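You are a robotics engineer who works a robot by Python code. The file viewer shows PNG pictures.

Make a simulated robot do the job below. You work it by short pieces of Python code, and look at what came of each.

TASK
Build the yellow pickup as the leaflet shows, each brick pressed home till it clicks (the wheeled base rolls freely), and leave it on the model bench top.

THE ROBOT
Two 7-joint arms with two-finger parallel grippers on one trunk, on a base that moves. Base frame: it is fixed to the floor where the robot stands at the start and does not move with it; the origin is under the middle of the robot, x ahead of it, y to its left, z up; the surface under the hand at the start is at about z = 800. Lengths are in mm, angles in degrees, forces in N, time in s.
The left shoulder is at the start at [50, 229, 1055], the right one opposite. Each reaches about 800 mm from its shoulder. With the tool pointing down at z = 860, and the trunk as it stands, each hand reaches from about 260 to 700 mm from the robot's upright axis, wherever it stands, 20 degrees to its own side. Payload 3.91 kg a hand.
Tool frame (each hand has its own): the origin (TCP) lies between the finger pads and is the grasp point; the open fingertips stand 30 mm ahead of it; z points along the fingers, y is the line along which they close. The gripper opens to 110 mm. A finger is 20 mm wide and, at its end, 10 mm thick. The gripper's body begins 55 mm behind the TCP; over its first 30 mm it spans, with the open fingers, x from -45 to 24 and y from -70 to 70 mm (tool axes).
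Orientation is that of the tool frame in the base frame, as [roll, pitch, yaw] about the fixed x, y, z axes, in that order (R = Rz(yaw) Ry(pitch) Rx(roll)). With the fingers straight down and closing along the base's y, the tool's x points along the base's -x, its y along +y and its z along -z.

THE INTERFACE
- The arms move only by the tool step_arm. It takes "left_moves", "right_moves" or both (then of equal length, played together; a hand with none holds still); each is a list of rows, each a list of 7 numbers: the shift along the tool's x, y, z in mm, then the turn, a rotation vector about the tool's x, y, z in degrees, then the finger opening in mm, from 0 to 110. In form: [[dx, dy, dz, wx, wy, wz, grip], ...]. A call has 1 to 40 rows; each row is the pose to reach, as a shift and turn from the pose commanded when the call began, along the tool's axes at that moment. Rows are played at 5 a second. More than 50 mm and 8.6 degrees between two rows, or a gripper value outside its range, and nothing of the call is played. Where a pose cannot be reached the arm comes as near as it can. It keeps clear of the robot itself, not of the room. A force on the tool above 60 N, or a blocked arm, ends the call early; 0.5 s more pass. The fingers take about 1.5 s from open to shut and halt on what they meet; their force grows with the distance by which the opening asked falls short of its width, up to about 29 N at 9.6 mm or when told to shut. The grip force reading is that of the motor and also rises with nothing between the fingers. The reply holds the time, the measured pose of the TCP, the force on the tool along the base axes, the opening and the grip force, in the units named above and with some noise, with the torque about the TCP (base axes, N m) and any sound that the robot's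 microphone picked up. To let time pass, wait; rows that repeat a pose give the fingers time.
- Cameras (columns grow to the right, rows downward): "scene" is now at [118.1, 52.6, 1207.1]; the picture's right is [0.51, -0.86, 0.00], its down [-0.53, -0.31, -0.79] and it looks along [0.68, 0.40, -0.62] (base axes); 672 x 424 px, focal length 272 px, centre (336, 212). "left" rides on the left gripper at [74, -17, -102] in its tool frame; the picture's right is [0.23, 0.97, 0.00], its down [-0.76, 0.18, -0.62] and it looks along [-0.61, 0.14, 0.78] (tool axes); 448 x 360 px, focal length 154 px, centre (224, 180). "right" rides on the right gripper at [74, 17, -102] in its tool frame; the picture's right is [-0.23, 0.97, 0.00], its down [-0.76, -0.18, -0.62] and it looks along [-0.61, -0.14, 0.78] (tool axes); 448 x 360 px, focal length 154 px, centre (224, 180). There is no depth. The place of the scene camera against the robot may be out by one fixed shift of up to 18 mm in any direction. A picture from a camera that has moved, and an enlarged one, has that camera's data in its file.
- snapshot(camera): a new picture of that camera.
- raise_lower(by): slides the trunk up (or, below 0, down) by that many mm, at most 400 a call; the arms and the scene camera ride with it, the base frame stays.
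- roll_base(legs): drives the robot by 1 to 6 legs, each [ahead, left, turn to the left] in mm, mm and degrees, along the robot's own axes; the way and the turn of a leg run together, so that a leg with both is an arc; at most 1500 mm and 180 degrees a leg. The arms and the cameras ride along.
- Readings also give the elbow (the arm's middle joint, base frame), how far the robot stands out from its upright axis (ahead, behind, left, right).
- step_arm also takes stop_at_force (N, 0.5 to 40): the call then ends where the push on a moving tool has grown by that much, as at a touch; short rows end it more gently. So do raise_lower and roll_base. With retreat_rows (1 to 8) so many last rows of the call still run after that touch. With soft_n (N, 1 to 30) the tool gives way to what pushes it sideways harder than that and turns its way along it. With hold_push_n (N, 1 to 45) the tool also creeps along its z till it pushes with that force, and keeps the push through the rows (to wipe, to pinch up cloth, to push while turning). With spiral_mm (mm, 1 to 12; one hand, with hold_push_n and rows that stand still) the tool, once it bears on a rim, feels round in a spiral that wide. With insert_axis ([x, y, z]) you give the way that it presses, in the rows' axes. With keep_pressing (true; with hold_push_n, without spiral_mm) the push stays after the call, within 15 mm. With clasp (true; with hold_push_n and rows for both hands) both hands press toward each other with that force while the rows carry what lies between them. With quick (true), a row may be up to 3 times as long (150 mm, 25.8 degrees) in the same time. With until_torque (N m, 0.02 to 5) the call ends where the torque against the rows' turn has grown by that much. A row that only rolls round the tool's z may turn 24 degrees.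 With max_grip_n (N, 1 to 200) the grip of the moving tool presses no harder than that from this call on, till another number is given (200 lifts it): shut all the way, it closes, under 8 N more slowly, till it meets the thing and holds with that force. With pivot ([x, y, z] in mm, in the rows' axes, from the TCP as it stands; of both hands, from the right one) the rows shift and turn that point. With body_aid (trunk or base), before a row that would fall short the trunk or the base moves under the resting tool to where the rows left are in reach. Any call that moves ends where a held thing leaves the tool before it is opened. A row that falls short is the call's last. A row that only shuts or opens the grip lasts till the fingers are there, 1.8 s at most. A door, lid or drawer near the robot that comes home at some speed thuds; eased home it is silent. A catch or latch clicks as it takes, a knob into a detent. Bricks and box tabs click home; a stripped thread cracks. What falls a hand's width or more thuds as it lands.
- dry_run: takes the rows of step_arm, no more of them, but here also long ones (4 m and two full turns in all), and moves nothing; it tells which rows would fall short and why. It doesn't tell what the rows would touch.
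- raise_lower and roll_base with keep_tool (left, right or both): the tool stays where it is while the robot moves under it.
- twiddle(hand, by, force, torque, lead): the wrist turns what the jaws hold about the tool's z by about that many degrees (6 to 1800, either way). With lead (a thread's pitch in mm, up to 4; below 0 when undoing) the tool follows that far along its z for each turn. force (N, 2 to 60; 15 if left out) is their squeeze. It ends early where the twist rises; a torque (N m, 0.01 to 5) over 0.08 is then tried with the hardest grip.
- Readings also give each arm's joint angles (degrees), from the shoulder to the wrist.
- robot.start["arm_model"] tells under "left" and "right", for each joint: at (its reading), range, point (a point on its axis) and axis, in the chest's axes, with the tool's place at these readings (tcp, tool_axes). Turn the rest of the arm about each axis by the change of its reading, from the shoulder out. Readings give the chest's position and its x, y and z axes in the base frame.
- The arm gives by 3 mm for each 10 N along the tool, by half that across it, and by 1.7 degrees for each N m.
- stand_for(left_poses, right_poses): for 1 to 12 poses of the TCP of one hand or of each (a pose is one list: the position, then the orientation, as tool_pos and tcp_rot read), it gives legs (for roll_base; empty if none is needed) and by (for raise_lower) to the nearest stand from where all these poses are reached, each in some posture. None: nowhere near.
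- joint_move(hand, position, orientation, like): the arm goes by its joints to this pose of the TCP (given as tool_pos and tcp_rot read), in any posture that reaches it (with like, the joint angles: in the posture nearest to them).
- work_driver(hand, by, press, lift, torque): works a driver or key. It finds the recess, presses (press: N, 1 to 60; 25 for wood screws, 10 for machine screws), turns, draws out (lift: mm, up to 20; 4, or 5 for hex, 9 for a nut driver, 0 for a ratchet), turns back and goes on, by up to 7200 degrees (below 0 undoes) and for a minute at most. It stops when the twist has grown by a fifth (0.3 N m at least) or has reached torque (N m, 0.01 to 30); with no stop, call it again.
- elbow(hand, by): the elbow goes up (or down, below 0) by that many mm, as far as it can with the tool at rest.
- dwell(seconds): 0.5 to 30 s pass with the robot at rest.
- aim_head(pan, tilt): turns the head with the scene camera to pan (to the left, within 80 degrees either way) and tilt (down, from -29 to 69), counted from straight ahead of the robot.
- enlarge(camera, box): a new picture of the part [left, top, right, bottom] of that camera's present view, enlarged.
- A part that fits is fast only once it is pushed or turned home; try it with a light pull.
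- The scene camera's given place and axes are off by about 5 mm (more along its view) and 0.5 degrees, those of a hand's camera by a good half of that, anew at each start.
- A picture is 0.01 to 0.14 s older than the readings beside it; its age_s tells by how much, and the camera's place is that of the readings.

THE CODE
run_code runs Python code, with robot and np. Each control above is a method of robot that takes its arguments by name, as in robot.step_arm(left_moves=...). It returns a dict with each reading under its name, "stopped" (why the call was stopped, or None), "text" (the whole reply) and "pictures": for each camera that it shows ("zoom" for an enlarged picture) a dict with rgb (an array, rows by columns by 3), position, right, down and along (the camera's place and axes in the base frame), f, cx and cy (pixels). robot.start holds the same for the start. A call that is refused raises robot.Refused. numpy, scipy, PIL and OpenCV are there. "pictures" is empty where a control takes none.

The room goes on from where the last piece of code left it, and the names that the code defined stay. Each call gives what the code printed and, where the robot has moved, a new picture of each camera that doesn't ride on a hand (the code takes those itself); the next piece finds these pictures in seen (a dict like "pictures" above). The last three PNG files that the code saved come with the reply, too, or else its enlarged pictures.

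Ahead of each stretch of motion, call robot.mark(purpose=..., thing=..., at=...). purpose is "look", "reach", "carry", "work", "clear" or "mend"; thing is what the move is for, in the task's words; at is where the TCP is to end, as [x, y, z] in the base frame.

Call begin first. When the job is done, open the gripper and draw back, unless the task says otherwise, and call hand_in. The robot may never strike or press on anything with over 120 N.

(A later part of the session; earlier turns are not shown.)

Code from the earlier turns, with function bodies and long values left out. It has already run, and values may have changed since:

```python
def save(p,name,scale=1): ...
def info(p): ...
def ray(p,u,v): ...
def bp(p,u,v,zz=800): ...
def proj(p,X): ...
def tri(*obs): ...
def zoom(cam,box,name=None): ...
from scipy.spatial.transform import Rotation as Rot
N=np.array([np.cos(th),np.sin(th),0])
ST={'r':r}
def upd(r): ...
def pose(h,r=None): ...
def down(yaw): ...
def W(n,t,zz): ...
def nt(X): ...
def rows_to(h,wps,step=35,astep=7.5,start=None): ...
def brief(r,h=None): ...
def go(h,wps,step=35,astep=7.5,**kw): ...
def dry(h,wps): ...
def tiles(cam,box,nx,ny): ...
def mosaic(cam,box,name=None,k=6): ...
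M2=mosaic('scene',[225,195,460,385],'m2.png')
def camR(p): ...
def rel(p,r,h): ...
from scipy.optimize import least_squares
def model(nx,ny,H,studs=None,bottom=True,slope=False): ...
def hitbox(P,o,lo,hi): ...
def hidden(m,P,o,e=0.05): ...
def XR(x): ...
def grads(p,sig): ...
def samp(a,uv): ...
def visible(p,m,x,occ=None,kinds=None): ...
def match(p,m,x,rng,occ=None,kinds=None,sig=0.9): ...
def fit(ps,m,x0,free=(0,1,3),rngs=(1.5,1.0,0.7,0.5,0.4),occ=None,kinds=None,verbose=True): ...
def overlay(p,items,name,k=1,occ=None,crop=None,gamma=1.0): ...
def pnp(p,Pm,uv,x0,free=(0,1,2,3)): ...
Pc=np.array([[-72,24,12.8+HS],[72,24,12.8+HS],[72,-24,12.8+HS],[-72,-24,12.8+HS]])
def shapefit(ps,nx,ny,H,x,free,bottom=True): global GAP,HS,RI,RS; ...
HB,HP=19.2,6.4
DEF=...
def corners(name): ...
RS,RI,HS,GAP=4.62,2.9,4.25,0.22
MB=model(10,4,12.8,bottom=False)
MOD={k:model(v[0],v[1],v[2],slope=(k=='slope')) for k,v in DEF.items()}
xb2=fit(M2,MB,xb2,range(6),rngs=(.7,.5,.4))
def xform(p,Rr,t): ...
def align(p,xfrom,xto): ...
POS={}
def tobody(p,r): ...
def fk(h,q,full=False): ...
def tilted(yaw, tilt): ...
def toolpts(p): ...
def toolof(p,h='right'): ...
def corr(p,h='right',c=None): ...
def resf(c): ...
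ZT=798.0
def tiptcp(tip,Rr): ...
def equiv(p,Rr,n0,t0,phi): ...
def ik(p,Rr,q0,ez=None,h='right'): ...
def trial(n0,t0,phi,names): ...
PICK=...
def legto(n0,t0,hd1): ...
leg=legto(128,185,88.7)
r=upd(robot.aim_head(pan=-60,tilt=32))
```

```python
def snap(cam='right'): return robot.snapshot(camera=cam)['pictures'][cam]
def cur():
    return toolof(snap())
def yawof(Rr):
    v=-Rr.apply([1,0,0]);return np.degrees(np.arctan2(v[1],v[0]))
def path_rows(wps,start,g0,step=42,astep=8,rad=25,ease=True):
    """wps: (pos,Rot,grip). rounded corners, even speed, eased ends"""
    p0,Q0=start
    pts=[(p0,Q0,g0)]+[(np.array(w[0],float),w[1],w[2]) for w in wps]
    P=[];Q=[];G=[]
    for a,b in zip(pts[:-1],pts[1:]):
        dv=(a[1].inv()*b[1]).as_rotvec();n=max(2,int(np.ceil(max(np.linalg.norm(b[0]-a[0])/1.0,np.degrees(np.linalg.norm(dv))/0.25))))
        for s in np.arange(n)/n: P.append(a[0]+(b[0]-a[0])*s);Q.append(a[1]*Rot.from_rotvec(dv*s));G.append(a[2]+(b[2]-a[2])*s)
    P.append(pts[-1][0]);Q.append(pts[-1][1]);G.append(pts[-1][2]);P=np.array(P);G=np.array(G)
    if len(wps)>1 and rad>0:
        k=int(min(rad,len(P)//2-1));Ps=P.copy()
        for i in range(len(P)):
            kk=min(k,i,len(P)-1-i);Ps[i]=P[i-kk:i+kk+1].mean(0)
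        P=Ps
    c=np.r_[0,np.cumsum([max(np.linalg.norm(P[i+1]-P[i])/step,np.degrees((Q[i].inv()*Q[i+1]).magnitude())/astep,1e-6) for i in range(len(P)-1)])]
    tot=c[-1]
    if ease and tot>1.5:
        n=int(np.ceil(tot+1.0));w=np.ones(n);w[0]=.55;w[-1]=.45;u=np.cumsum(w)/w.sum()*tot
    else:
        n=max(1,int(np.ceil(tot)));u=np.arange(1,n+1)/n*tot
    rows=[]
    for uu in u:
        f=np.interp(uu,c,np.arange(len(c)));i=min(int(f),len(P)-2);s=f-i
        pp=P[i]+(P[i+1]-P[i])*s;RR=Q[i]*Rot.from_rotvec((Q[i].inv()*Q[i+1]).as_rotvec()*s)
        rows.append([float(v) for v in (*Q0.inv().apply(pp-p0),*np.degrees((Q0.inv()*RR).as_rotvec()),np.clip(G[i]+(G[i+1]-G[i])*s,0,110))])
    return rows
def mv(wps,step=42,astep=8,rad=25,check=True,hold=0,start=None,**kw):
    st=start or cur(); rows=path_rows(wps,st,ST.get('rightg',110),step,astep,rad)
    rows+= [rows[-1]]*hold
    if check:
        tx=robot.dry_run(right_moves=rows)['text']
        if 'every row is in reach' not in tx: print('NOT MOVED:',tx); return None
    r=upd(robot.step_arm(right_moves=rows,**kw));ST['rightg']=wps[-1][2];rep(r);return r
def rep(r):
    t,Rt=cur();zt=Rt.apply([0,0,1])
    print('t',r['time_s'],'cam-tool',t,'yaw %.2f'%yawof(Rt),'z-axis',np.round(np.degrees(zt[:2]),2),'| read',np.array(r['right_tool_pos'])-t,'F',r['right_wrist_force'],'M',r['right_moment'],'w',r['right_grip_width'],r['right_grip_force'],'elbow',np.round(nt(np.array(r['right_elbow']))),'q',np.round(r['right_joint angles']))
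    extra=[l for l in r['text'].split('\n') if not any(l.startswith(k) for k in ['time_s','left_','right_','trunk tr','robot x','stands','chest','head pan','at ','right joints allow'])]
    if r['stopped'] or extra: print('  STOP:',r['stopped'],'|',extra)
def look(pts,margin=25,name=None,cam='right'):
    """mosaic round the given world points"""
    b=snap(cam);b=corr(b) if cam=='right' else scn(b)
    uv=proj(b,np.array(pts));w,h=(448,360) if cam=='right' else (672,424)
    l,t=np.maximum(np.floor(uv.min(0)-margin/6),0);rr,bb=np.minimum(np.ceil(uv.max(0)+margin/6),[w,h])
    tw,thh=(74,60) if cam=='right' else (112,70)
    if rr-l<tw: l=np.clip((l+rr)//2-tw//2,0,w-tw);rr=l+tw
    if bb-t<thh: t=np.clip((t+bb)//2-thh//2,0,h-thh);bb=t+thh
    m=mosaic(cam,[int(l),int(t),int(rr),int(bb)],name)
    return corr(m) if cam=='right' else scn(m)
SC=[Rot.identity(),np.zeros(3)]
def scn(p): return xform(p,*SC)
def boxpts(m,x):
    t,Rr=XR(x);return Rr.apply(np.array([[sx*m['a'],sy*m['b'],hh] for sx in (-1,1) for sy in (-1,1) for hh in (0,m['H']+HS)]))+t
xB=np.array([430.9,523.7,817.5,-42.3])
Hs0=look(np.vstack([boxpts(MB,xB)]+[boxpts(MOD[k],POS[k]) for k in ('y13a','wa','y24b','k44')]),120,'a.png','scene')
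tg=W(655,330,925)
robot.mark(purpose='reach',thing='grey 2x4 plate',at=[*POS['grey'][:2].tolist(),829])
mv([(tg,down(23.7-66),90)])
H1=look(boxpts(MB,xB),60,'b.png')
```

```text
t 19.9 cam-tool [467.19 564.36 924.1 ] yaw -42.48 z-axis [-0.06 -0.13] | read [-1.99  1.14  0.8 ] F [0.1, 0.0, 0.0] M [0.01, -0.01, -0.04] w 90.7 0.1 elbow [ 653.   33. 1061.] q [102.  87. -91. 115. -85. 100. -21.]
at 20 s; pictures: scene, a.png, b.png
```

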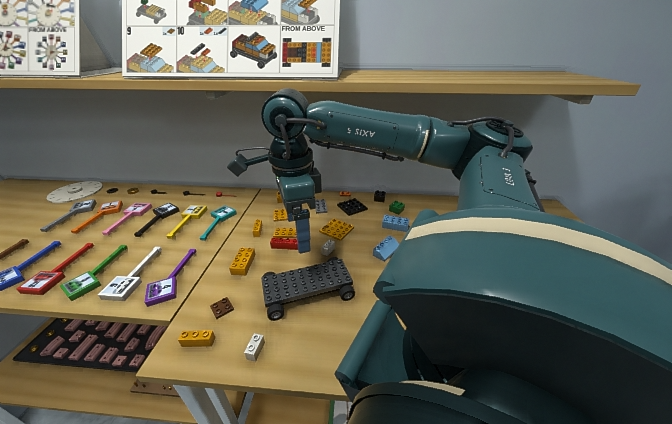

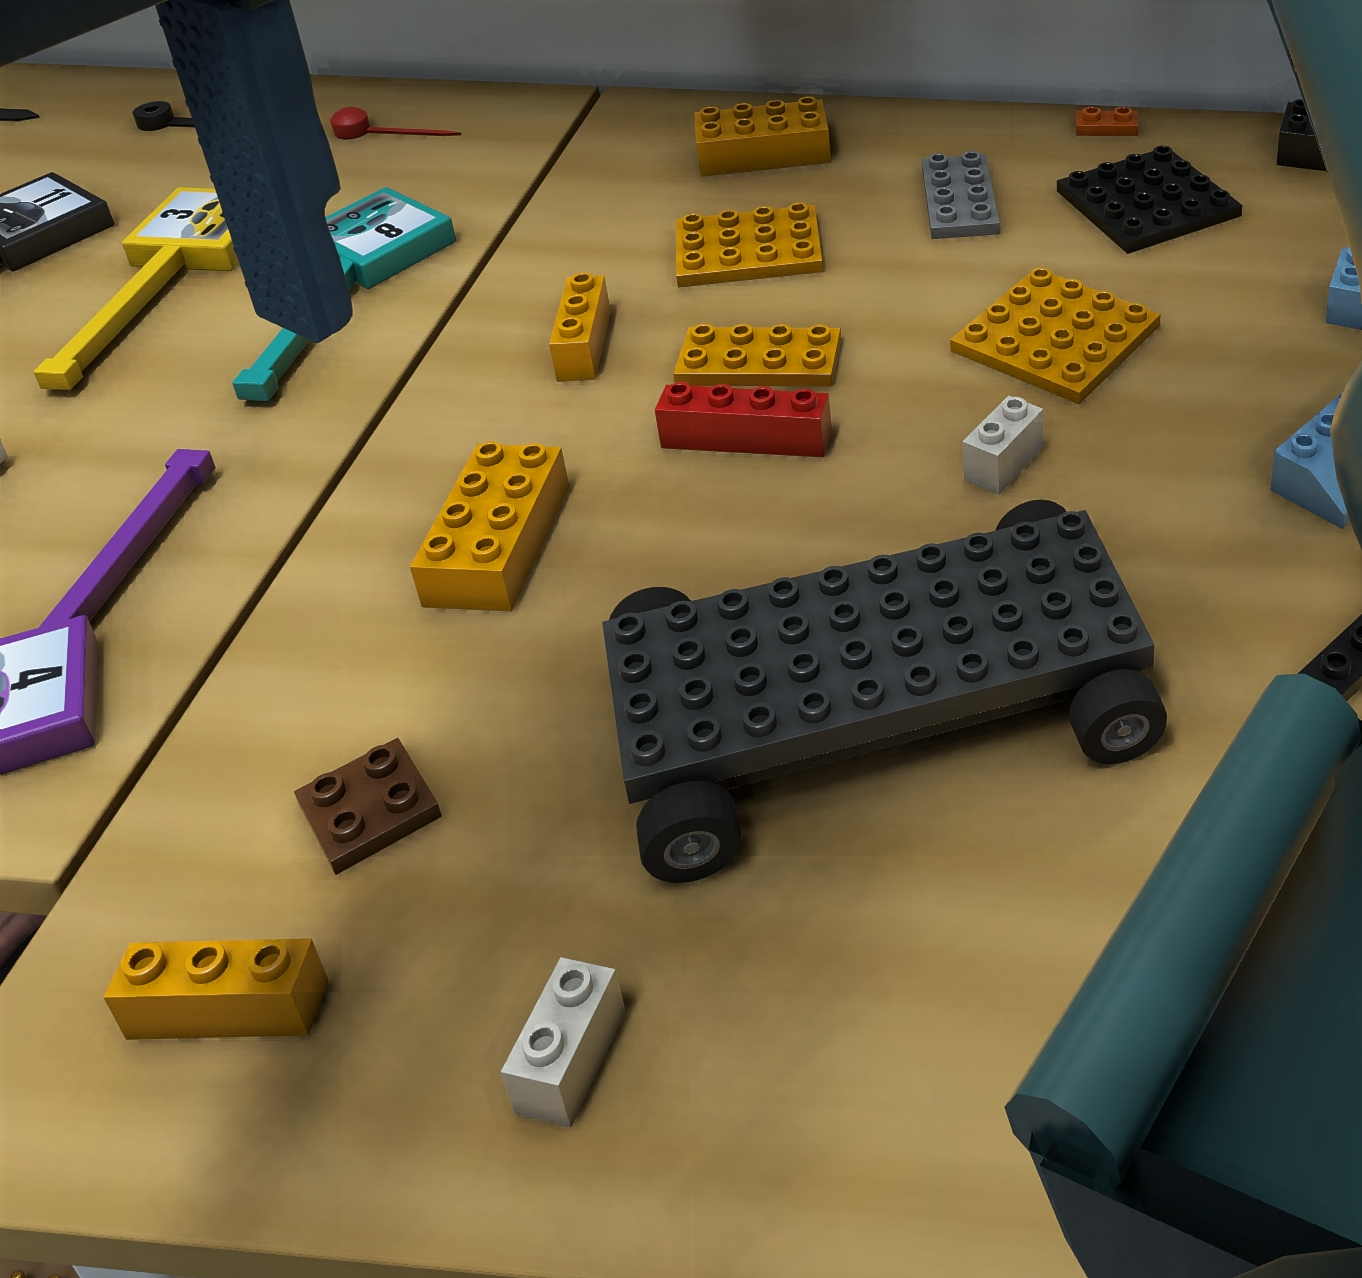

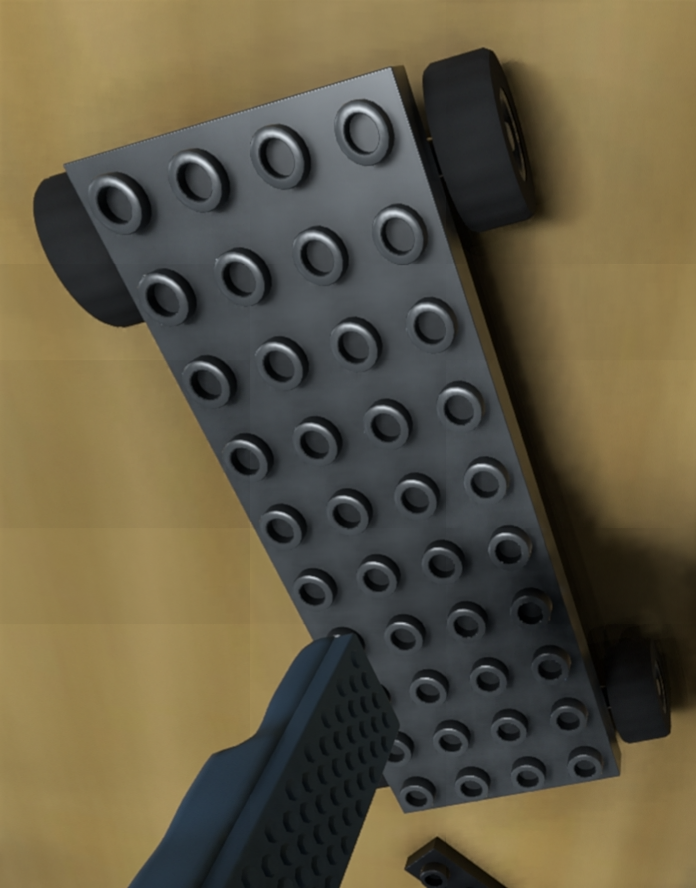

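```python
def hand_occ(p,Pw,w=None,tool=None):
    t,Rt=tool or p.get('tool') or p['handtool']; w=p.get('w',ST['r']['right_grip_width']) if w is None else w
    P=Rt.inv().apply(Pw-t);o=Rt.inv().apply(np.array(p['position'])-t);h=np.zeros(len(P),bool)
    for s in (-1,1):
        for (y0,y1,z0,z1) in ((w/2-0.8,w/2+11.5,-60,31),(w/2-0.8,w/2+19,-60,6)):
            h|=hitbox(P,o,(-11.3,min(s*y0,s*y1),z0),(11.3,max(s*y0,s*y1),z1))
    h|=hitbox(P,o,(-46,-85,-130),(20,85,-53))
    return h
H1['w']=90.7
x1=fit(H1,MB,[*xB,0,0],range(6),rngs=(3,2,1.5,1,.7,.5,.4,.4),occ=hand_occ)
overlay(H1,[(MB,x1)],'a.png',1.5,occ=hand_occ)
xs,e=pnp(Hs0,Pc,[(628,625),(1072,523),(1122,625),(646,745)],[400,500,840,-40,0,0],range(6));print(xs,e)
xs=fit(Hs0,MB,xs,range(6))
F1=mosaic('right',[120,120,340,220],'b.png')
```

```text
fit [428.74 522.01 816.14 -42.37   0.08  -0.23] n 1671 med 0.066
[429.32 521.07 831.68 -43.41   0.53  -0.46] 0.31891561393103984
fit [429.75 521.27 831.37 -43.16   0.7   -0.35] n 1869 med 0.074
at 20 s; pictures: a.png, b.png
```

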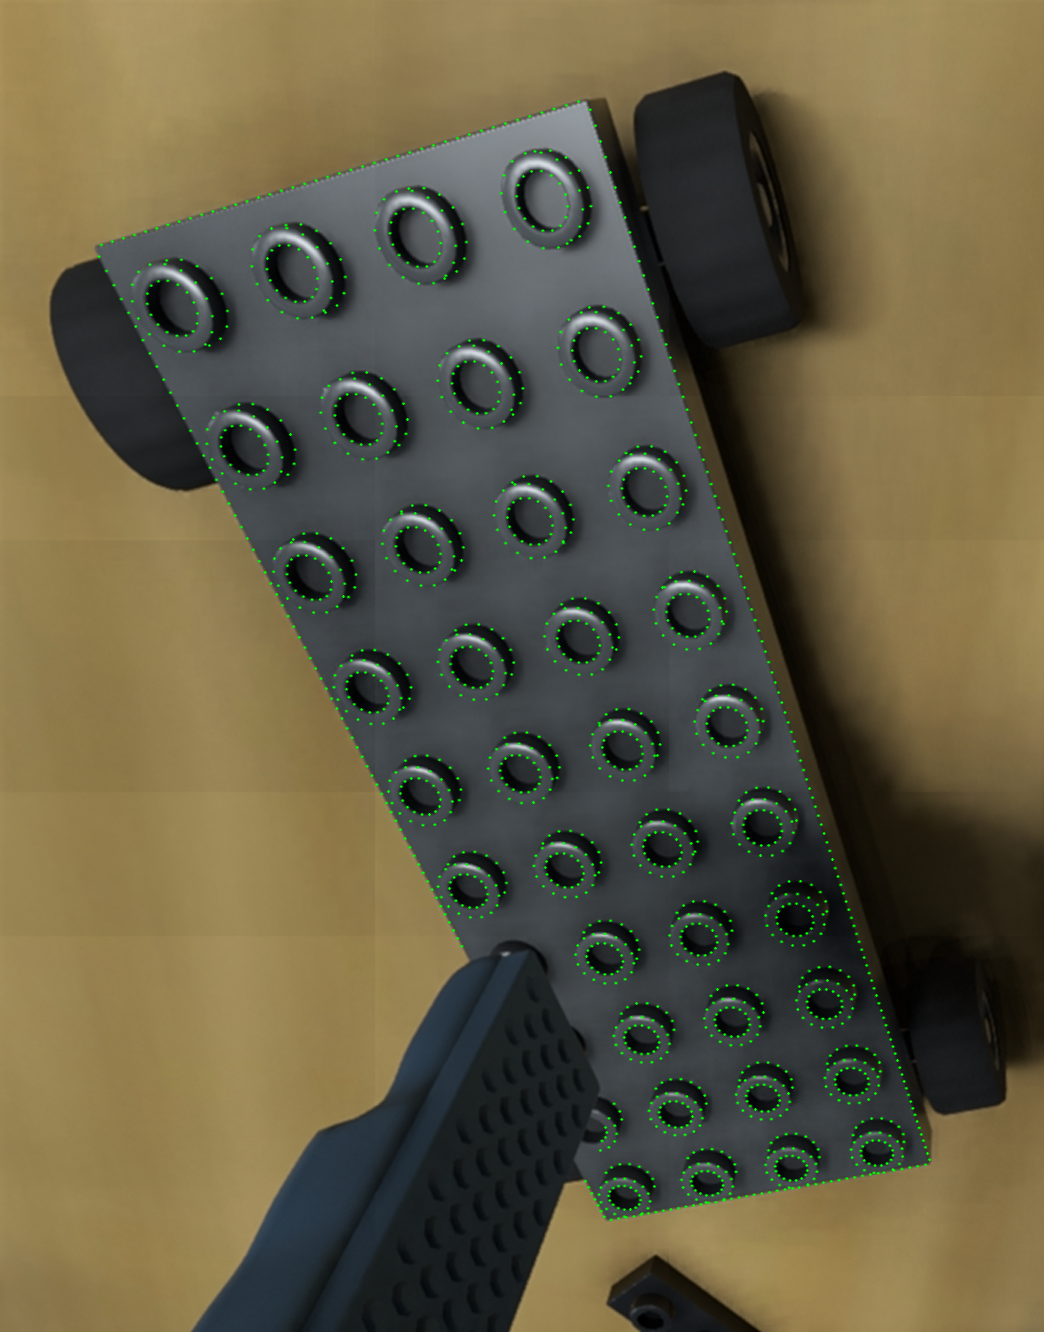

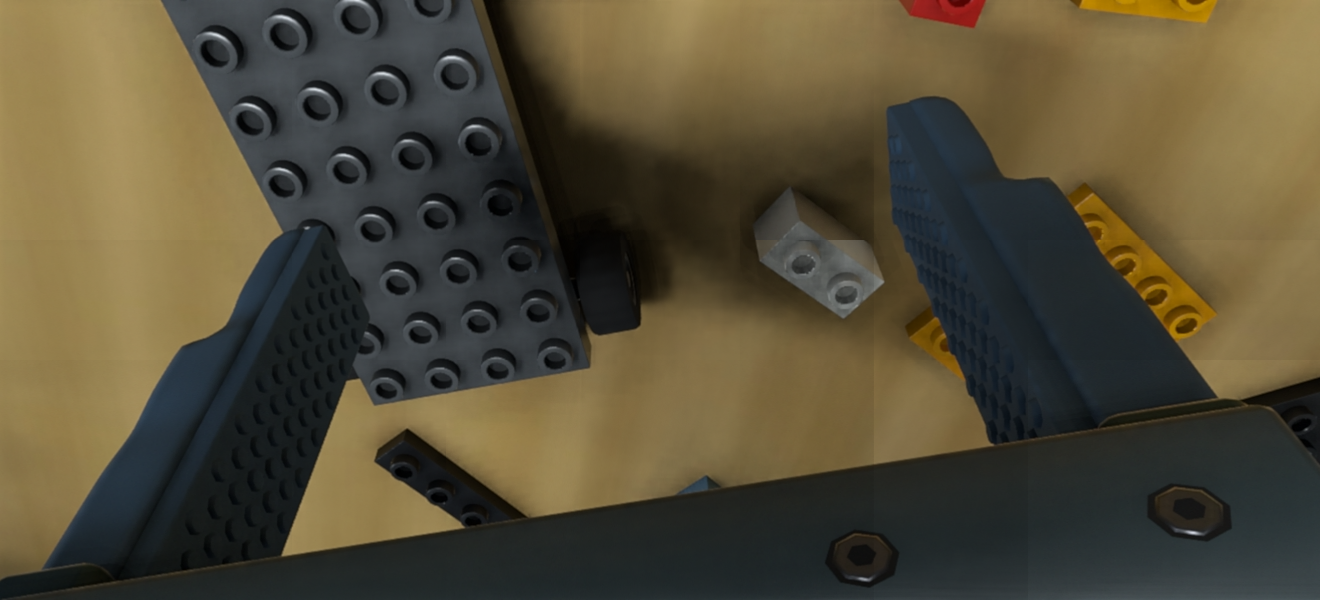

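```python
xB=np.array([x1[0],x1[1],x1[2],x1[3]])
t1,Ra=XR(xs);t2,Rb=XR(xB);Rr=Rb*Ra.inv();SC[:]=[Rr,t2-Rr.apply(t1)]
Hs0c=scn(Hs0)
Hall=corr(mosaic('right',[60,0,420,200]));Hall['w']=90.7
M2c=align(M2,xb2,xB)
def refit(ps,nme,x0,free=(0,1,2,3),occ=None,span=3):
    return fit(ps,MOD[nme],x0,free,rngs=(span,span*.7,1.5,1,.7,.5,.4,.4),occ=occ,verbose=False)
for nme,(nx,ny,H,uv) in DEF.items():
    x,e=pnp(M2c,corners(nme),uv,[*POS[nme][:2],795,POS[nme][3]],(0,1,3))
    x=fit(M2c,MOD[nme],x,(0,1,3),verbose=False);POS[nme]=x
for nme in ('wb','red','y24a','yp24','y13b'):
    a=refit(Hall,nme,POS[nme],occ=hand_occ);b=refit(Hs0c,nme,POS[nme]);print(nme,POS[nme],a,b)
overlay(Hall,[(MOD[k],POS[k]) for k in POS],'a.png',0.7,occ=hand_occ)
q=scn(zoom('scene',[330,55,442,125],'b.png'))
q2=scn(zoom('scene',[550,55,662,125],'c.png'))
```

```text
wb [549.46 547.65 795.    -2.21] [547.51 546.48 796.89  -2.3 ] [549.33 548.04 794.79  -2.01]
red [513.03 641.87 795.   -65.79] [511.32 640.64 796.34 -65.75] [512.4  641.79 795.28 -65.73]
y24a [423.99 683.73 795.    25.68] [422.46 682.48 796.31  25.61] [424.23 684.69 794.18  25.6 ]
yp24 [554.81 668.02 795.   -61.38] [553.14 666.77 796.45 -61.43] [554.65 668.31 794.78 -61.36]
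y13b [528.33 739.38 795.    34.68] [526.92 738.2  795.92  34.6 ] [531.03 742.98 791.72  34.58]
at 20 s; pictures: a.png, b.png, c.png
```

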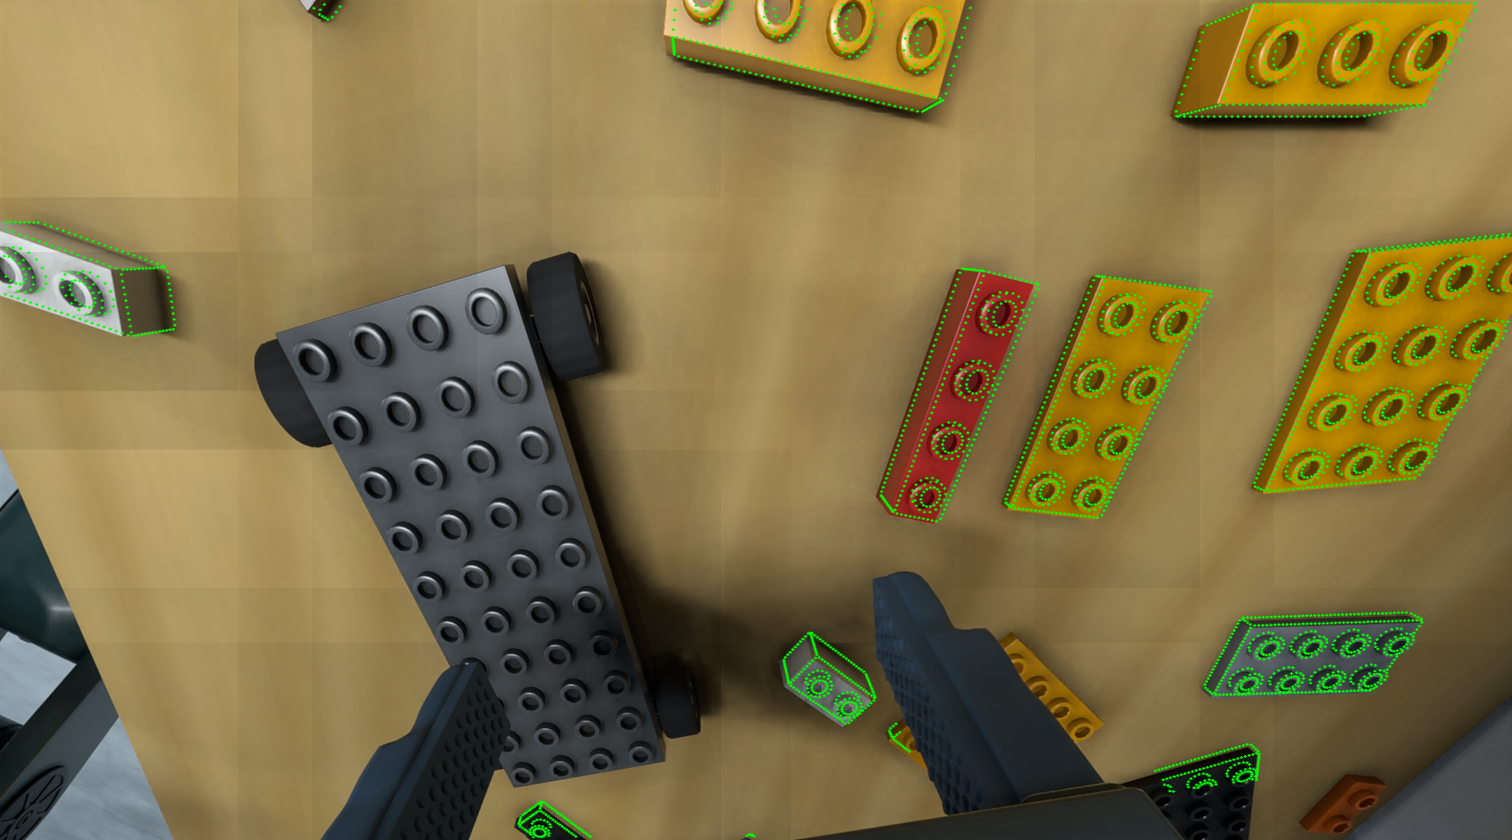

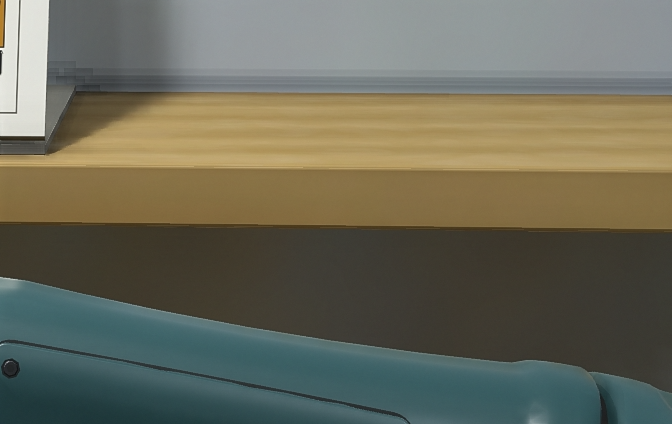

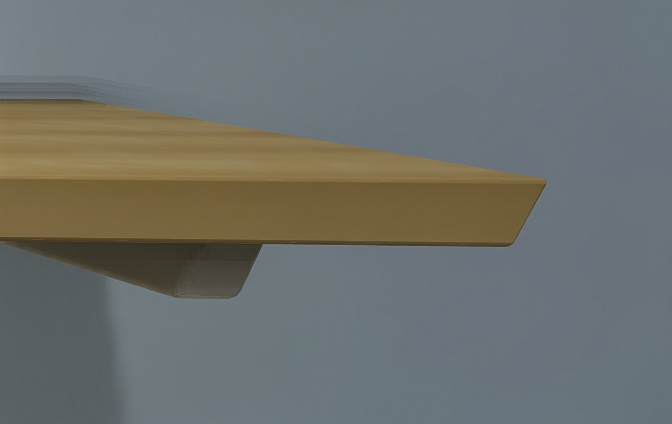

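```python
def bpn(p,u,v,n_):
    o,d=ray(p,u,v);return o+d*(n_-o@N)/(d@N)
print('wall',nt(bp(Hs0c,600,88,796)),nt(bp(Hs0c,1250,110,796)),nt(bp(Hall,1400/.7,808/.7,796)),nt(bp(Hall,1510/.7,700/.7,796)))
zb=bpn(q,336,94,1015);print(nt(zb)); f=bp(q,336,169,zb[2]);print(nt(f),nt(bpn(q,336,228,f@N)))
zb=bpn(q2,80,100,1015);print(nt(zb)); f=bp(q2,546,181,zb[2]);print(nt(f),nt(bpn(q2,512,246,f@N)))
sq=scn(zoom('scene',[230,70,342,140],'a.png'))
t,Rt=cur();print(proj(sq,t+[0,0,190]),proj(sq,t+[0,0,230]))
for nme in ('grey','k44','orange','yp34'):
    x=refit(Hall,nme,POS[nme]+[-1.7,-1.2,1.3,0],(0,1,3),occ=lambda p,P:np.zeros(len(P),bool)) if nme in('grey','orange','yp34') else 0;print(nme,POS[nme],x)
```

```text
wall [1003.82  533.1   796.  ] [1011.44  186.27  796.  ] [1020.65  259.38  796.  ] [1012.38  321.47  796.  ]
[1015.    167.08 1135.99]
[ 796.93  179.52 1135.99] [ 796.93  177.94 1119.6 ]
[1015.   -243.63 1136.78]
[ 801.88 -245.89 1136.78] [ 801.88 -246.39 1119.76]
[336.26 254.9 ] [318.53  72.89]
grey [702.5  662.83 795.    36.93] [701.6  661.55 796.3   36.91]
k44 [743.9  583.05 795.   -30.55] 0
orange [799.26 633.94 795.   -61.58] [799.01 632.54 796.3  -62.04]
yp34 [619.17 724.06 795.   -49.93] [617.8  722.79 796.3  -49.92]
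at 20 s; pictures: a.png
```

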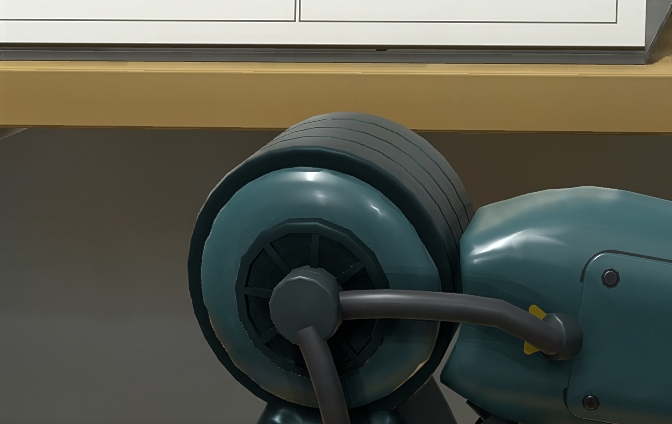

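```python
ZT=796.3
for k in POS: POS[k]=POS[k]+[-1.4,-1.2,ZT-795,0]
def gyaw(nme,x=None,want=None):
    """tool yaw nearest to the planned one that is square to the piece"""
    x=POS[nme] if x is None else x; w=23.7+PICK[nme][0] if want is None else want
    return x[3]+90*np.round((w-x[3])/90)
def see(nme,x0=None,free=(0,1,2,3),name='a.png',span=3,k=2):
    x0=POS[nme] if x0 is None else x0
    p=look(boxpts(MOD[nme],x0),70);p['w']=ST['r']['right_grip_width']
    x=refit(p,nme,x0,(0,1,3),occ=hand_occ,span=span)
    x=fit(p,MOD[nme],x,free,rngs=(1,.7,.5,.4,.4),occ=hand_occ)
    overlay(p,[(MOD[nme],x)],name,k,occ=hand_occ,gamma=.8);return x,p
nme='grey';yw=gyaw(nme)
mv([(W(735,326,872),down(yw+7),84),([*POS[nme][:2],858],down(yw),80)])
xg,pg=see(nme)
fit(pg,MOD[nme],[*xg,0,0],range(6),rngs=(.7,.5,.4),occ=hand_occ)
```

```text
t 22.0 cam-tool [699.06 660.58 857.81] yaw -52.89 z-axis [0.32 0.14] | read [-0.26  0.42  0.19] F [-0.4, -0.6, -0.4] M [0.02, -0.03, 0.03] w 80.4 0.0 elbow [ 666.  144. 1061.] q [ 93.  66. -99.  43. -85.  87. -62.]
fit [701.3  661.42 796.62  37.32] n 49 med 0.045
fit [701.31 661.59 796.69  37.76   0.43  -1.04] n 44 med 0.037
at 22 s; pictures: scene, a.png
```

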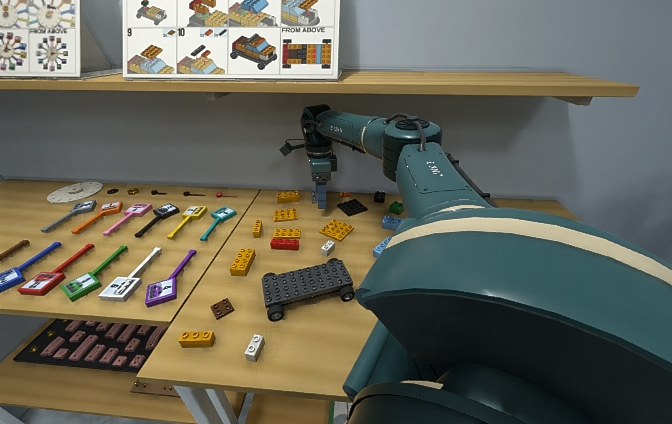

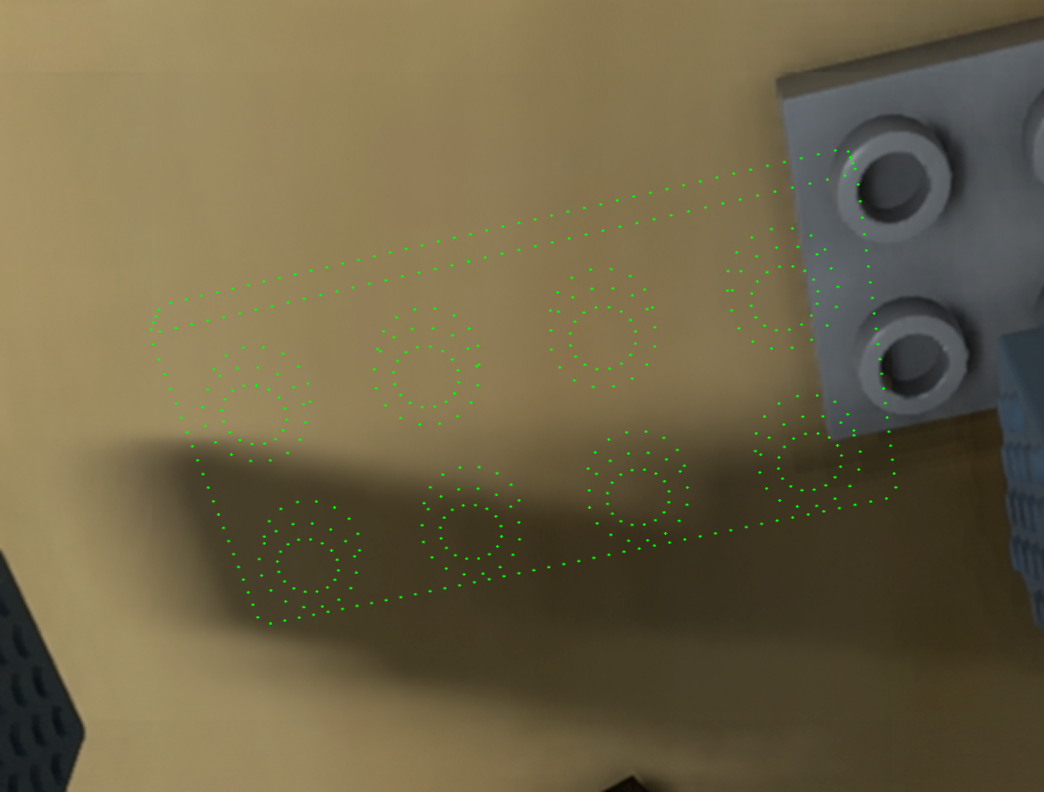

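```python
pp=corr(snap());pp['w']=80.4;print(info({k:v for k,v in pp.items() if k not in('tool',)}))
overlay(pp,[(MOD[k],POS[k]) for k in POS],'a.png',3,occ=hand_occ)
sq=scn(zoom('scene',[265,165,377,235]));overlay(sq,[(MOD[k],POS[k]) for k in POS],'b.png',2)
pg2=look(boxpts(MOD['grey'],POS['grey']),70,'c.png')
```

```text
{'position': [669.5491, 731.5604, 960.5981], 'right': [0.9114, 0.4114, 0.0037], 'down': [0.3198, -0.7139, 0.623], 'along': [0.2589, -0.5666, -0.7822], 'f': 154.3, 'cx': 224.0, 'cy': 180.0, 'age_s': 0.092, 'rgb': (360, 448, 3), 'w': 80.4}
at 22 s; pictures: a.png, b.png, c.png
```

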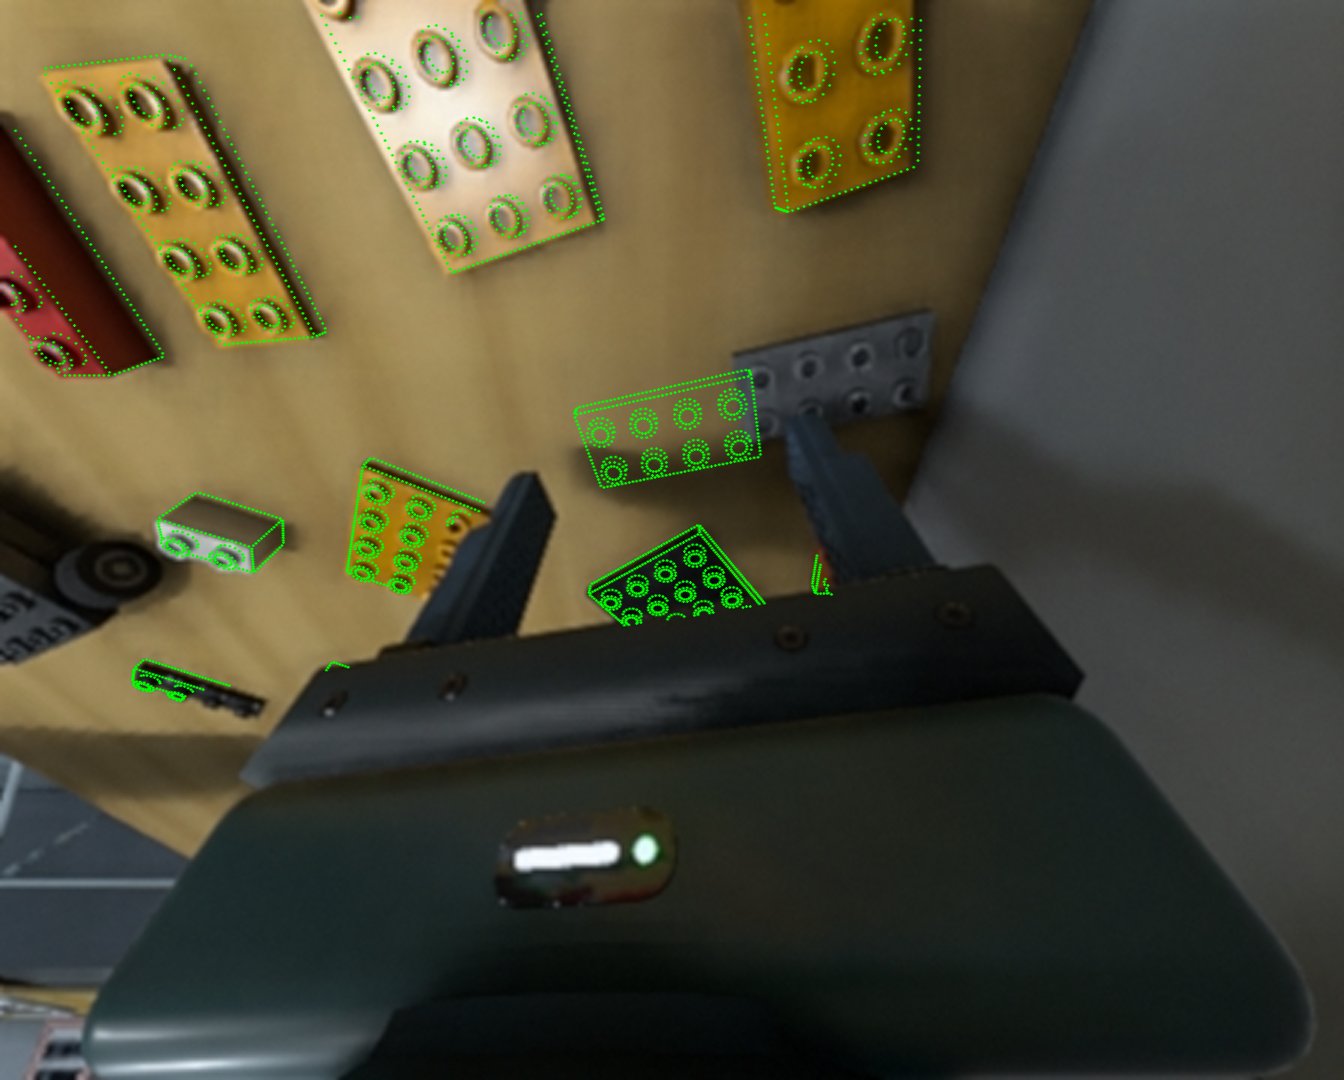

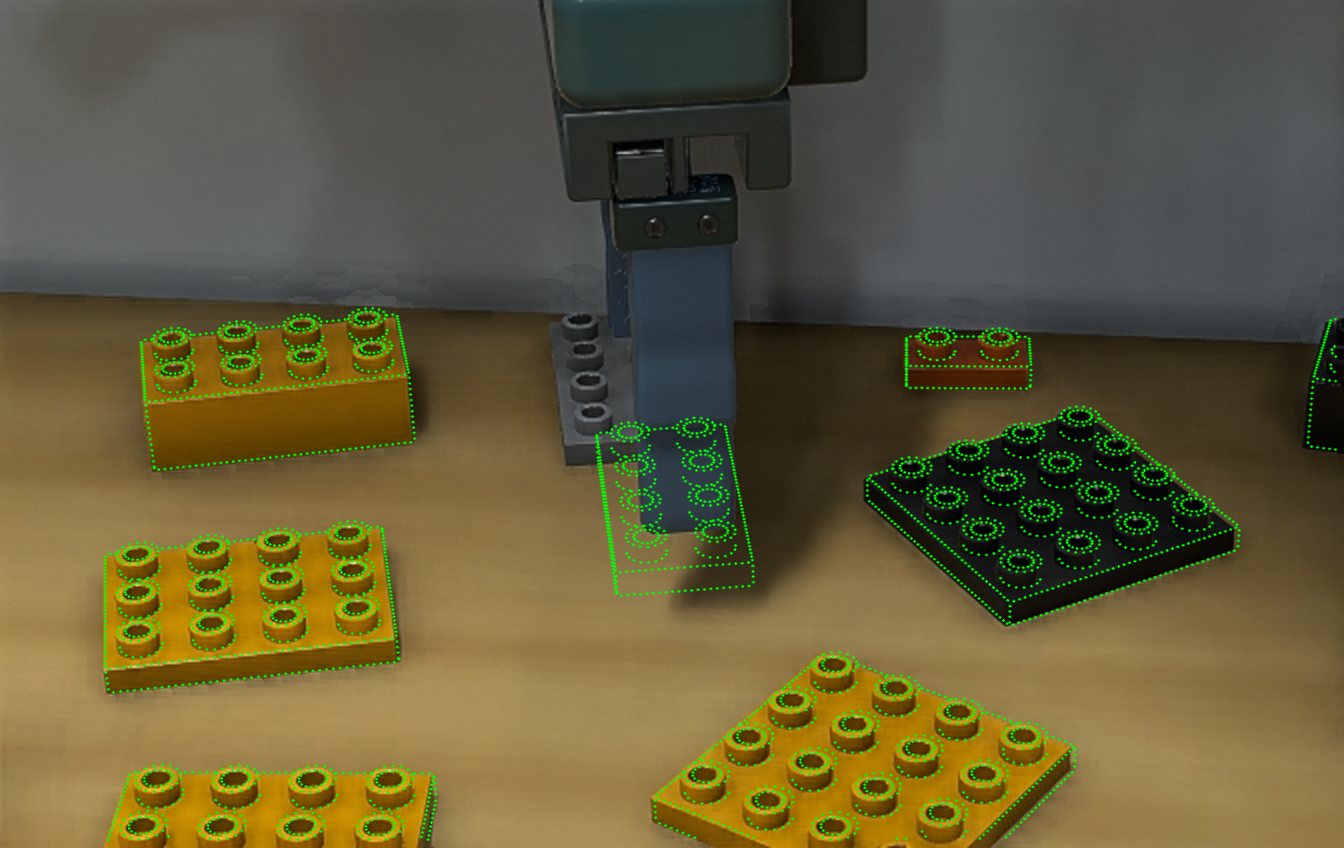

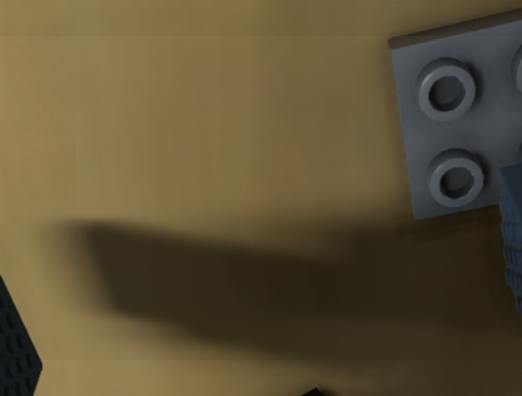

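```python
print(ST['r']['text'])
x0,e=pnp(pp,np.array([[-24,8,HP+HS],[24,8,HP+HS],[24,-8,HP+HS]]),np.array([(762,380),(909,342),(906,395)])/3,[750,700,ZT,37],(0,1,3));print(x0,e)
old=POS['grey'].copy()
xg,pg=see('grey',x0)
d=xg-old;print('moved',d,np.degrees(np.arctan2(d[1],d[0])),nt(xg[:3]))
print('wall',nt(bp(pp,1090/3,0,ZT)),nt(bp(pp,950/3,395/3,ZT)),nt(bp(pp,905/3,500/3,ZT)))
Hw=corr(mosaic('right',[0,0,400,215]));Hw['w']=80.4
for nme in ('yp34','y24b','yp24','k44','y44','wb'):
    x=refit(Hw,nme,POS[nme],occ=hand_occ);print(nme,x,x-POS[nme])
```

```text
time_s: 22.0
left_tool_pos: [-293.1, 548.6, 1060.7]
left_tcp_rot: [180.0, 0.0, -91.6]
left_wrist_force: [0.2, 1.0, 0.2]
left_moment: [0.02, 0.0, -0.03]
left_grip_width: 109.9
left_grip_force: 0.0
left_joint angles: [2.8, 118.5, 20.9, 117.7, 126.2, -95.5, 34.2]
left_elbow: [-453.0, 295.8, 1209.5]
right_tool_pos: [698.8, 661.0, 858.0]
right_tcp_rot: [179.8, 0.0, 127.0]
right_wrist_force: [-0.4, -0.6, -0.4]
right_moment: [0.02, -0.03, 0.03]
right_grip_width: 80.4
right_grip_force: 0.0
right_joint angles: [93.4, 66.4, -98.7, 43.2, -85.1, 87.0, -62.2]
right_elbow: [552.1, 399.1, 1060.7]
right joints allow a turn about the tool's z of: [230.0, -110.0]
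trunk travel left (down, up): [-274.0, 229.0]
robot x, y, heading: [38.9, 223.6, 88.7]
stands out: [553.0, 295.0, 572.0, 702.0]
chest position: [41.4, 221.8, 1055.5]
chest axes: [[0.0292, 0.9996, 0.0001], [-0.9996, 0.0292, 0.0001], [0.0001, -0.0001, 1.0]]
head pan, tilt: [-59.9, 32.0]
[742.89 702.68 796.3   37.73] 0.8897480075591488
fit [742.77 702.79 797.94  37.04] n 478 med 0.066
moved [41.66 41.16  1.64  0.11] 44.64992318958834 [962.61 344.97 797.94]
wall [1005.94  433.36  796.3 ] [1009.57  338.12  796.3 ] [1008.   292.4  796.3]
yp34 [616.33 721.34 796.85 -49.76] [-1.45 -1.52  0.55  0.18]
y24b [689.62 769.49 797.38 -48.59] [-1.86 -1.43  1.08  0.05]
yp24 [552.31 665.38 796.58 -61.3 ] [-1.1  -1.43  0.28  0.08]
k44 [741.04 580.99 797.01 -30.55] [-1.46 -0.86  0.71  0.  ]
y44 [626.03 566.27 796.18 -94.17] [-1.23 -1.45 -0.12  0.18]
wb [546.47 544.15 795.58  -2.27] [-1.59 -2.3  -0.72 -0.06]
at 22 s; pictures: a.png
```

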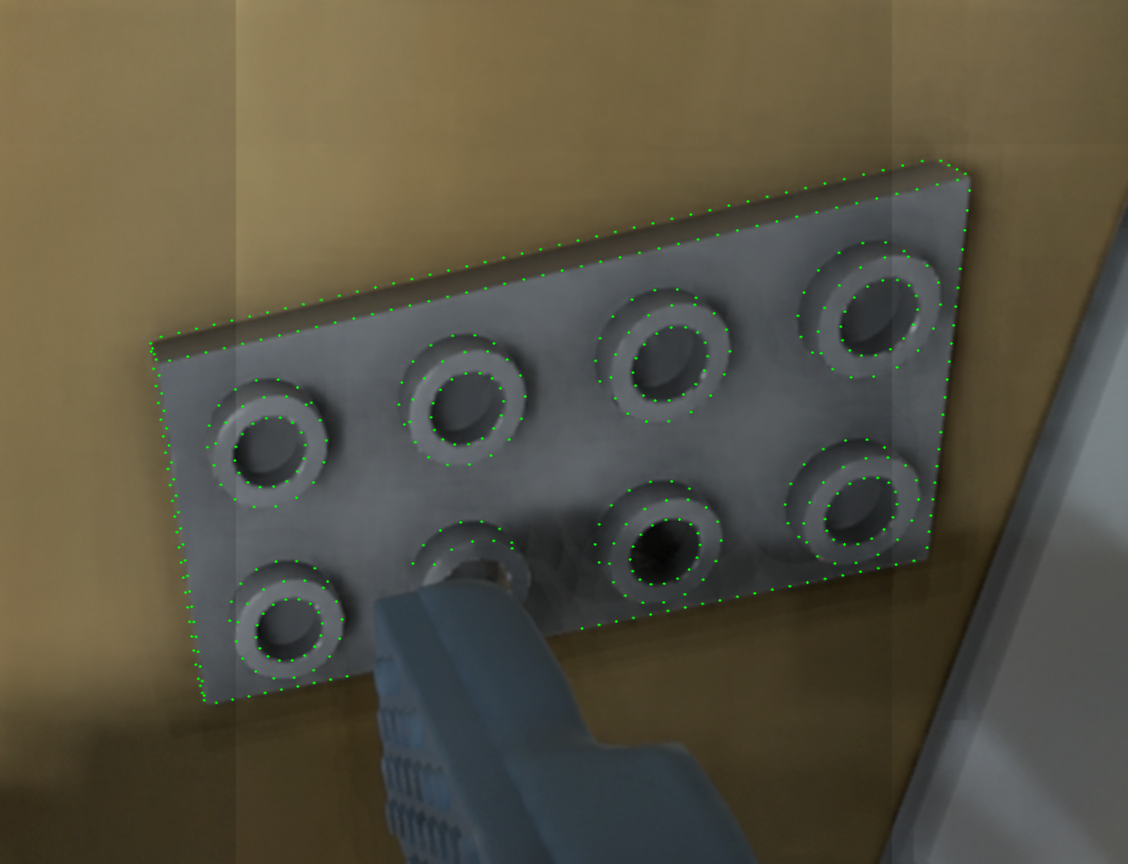

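```python
POS['grey']=xg.copy()
Rg=tilted(xg[3],20); ax=np.array([np.cos(np.radians(xg[3])),np.sin(np.radians(xg[3])),0])
def lowcorner_tcp(c,Rr):
    """TCP for which the middle of the pads' camera-side tip edge is at c"""
    return np.array(c,float)-Rr.apply([10,0,30])
c=np.array([*xg[:2],xg[2]+22])-ax*5
tg=lowcorner_tcp(c-ax*4,Rg);print(nt(tg),nt(tg+Rg.apply([-45,-70,-55])),nt(tg+Rg.apply([-45,70,-55])),nt(tg+Rg.apply([0,0,-190])))
robot.mark(purpose='reach',thing='grey 2x4 plate',at=lowcorner_tcp(c-[0,0,21.5],Rg).tolist())
t,Rt=cur()
mv([(t+(tg-t)*.35+[0,0,5],tilted(xg[3]-35,13),60),(tg,Rg,50)])
xg,pg=see('grey',xg,span=4)
print(np.array(robot.dry_run(right_moves=path_rows([(lowcorner_tcp(c-[0,0,22],Rg),Rg,50)],cur(),50))['text']))
```

```text
[953.01 342.69 851.55] [992.   280.   918.63] [959.71 416.22 918.63] [ 889.78  327.7  1030.09]
t 25.0 cam-tool [734.83 699.07 853.27] yaw 37.05 z-axis [15.53 11.8 ] | read [-0.23  0.73 -1.27] F [0.3, 0.0, 0.4] M [0.01, -0.01, 0.0] w 50.4 0.1 elbow [ 666.  133. 1060.] q [  94.   68. -103.   49.  -94.   68. -146.]
fit [743.26 704.31 798.71  37.39] n 505 med 0.057
every row is in reach
at 25 s; pictures: scene, a.png
```

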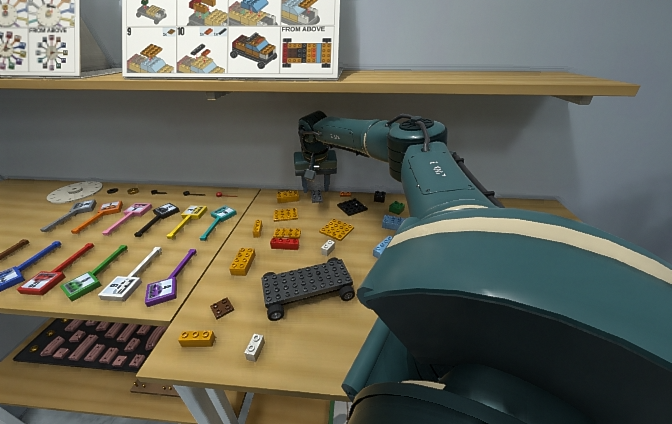

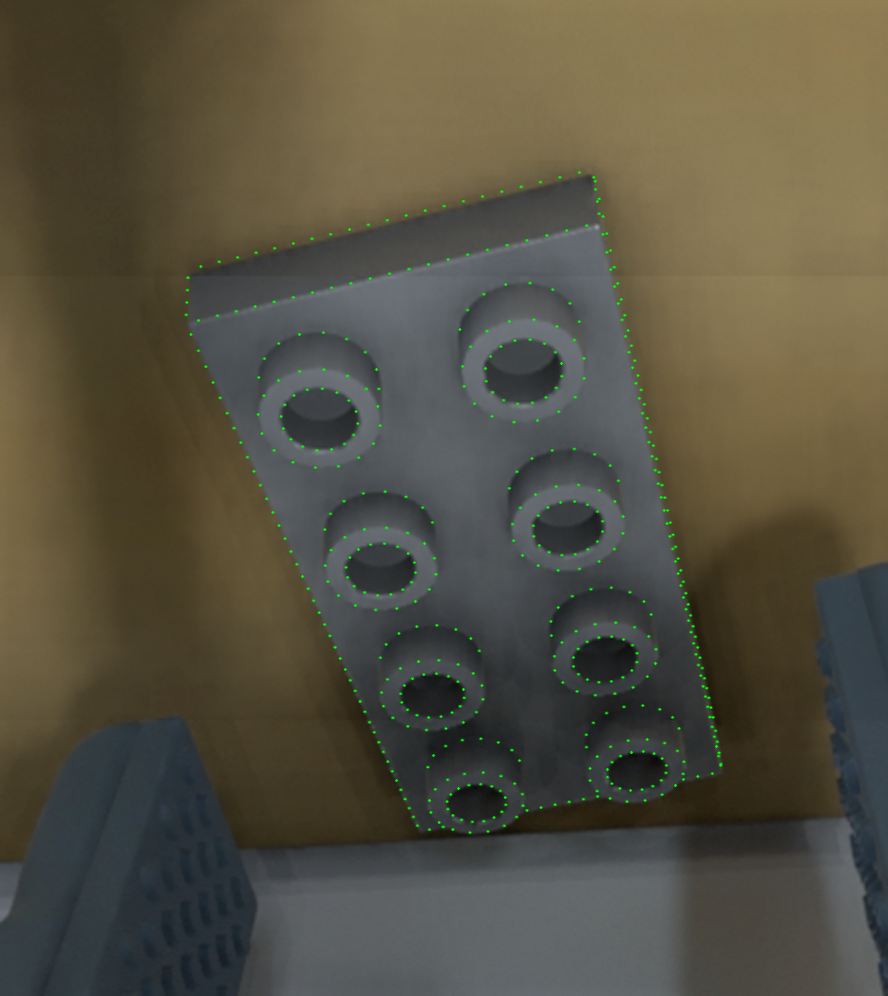

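```python
shapefit([pg],4,2,HP,[*xg,0,0],range(6)); shapefit([H1],10,4,12.8,x1,range(6),False)
Rg=tilted(xg[3],20); ax=np.array([np.cos(np.radians(xg[3])),np.sin(np.radians(xg[3])),0])
c=np.array(xg[:3])-ax*4
mv([(lowcorner_tcp(c+[0,0,4],Rg),Rg,44)],step=20)
xg2,pg=see('grey',xg,span=2)
t,Rt=cur();print('corner',t+Rt.apply([10,0,30]))
r=mv([(t+[0,0,-7],Rt,44)],step=1.0,stop_at_force=2.0)
t,Rt=cur();print('corner',t+Rt.apply([10,0,30]))
xg3,pg=see('grey',xg2,span=2)
```

```text
RS,RI,HS,GAP,H [4.65 2.91 4.14 0.17 5.99] x [743.7  704.56 798.75  37.47   0.08  -0.43] 0.04201296717529893
RS,RI,HS,GAP,H [ 4.62  2.95  3.97  0.36 12.8 ] x [428.73 522.11 816.52 -42.41   0.    -0.17] 0.05908207037503452
t 25.8 cam-tool [741.61 701.43 834.25] yaw 37.55 z-axis [15.43 11.91] | read [-2.51  0.37 -1.45] F [0.3, 0.3, -0.7] M [-0.03, -0.01, 0.02] w 44.3 0.1 elbow [ 664.  142. 1052.] q [  91.   67. -103.   46.  -92.   65. -148.]
fit [745.07 704.62 799.03  37.25] n 504 med 0.056
corner [742.24 701.93 802.64]
t 27.4 cam-tool [741.1  701.86 832.44] yaw 37.39 z-axis [15.36 11.84] | read [-1.5  -0.86 -0.04] F [-0.4, -1.2, -0.4] M [0.01, 0.04, 0.02] w 44.3 0.0 elbow [ 668.  143. 1050.] q [  91.   66. -103.   46.  -92.   64. -148.]
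  STOP: stopped in row 5 (right hand): the force on the tool changed by as much as was asked; the commanded pose now lies on the row's line, as far along as the tool got | ["stopped in row 5 (right hand): the force on the tool changed by as much as was asked; the commanded pose now lies on the row's line, as far along as the tool got"]
corner [741.66 702.34 800.83]
fit [744.99 704.58 798.72  37.12] n 500 med 0.056
at 27 s; pictures: scene, a.png
```

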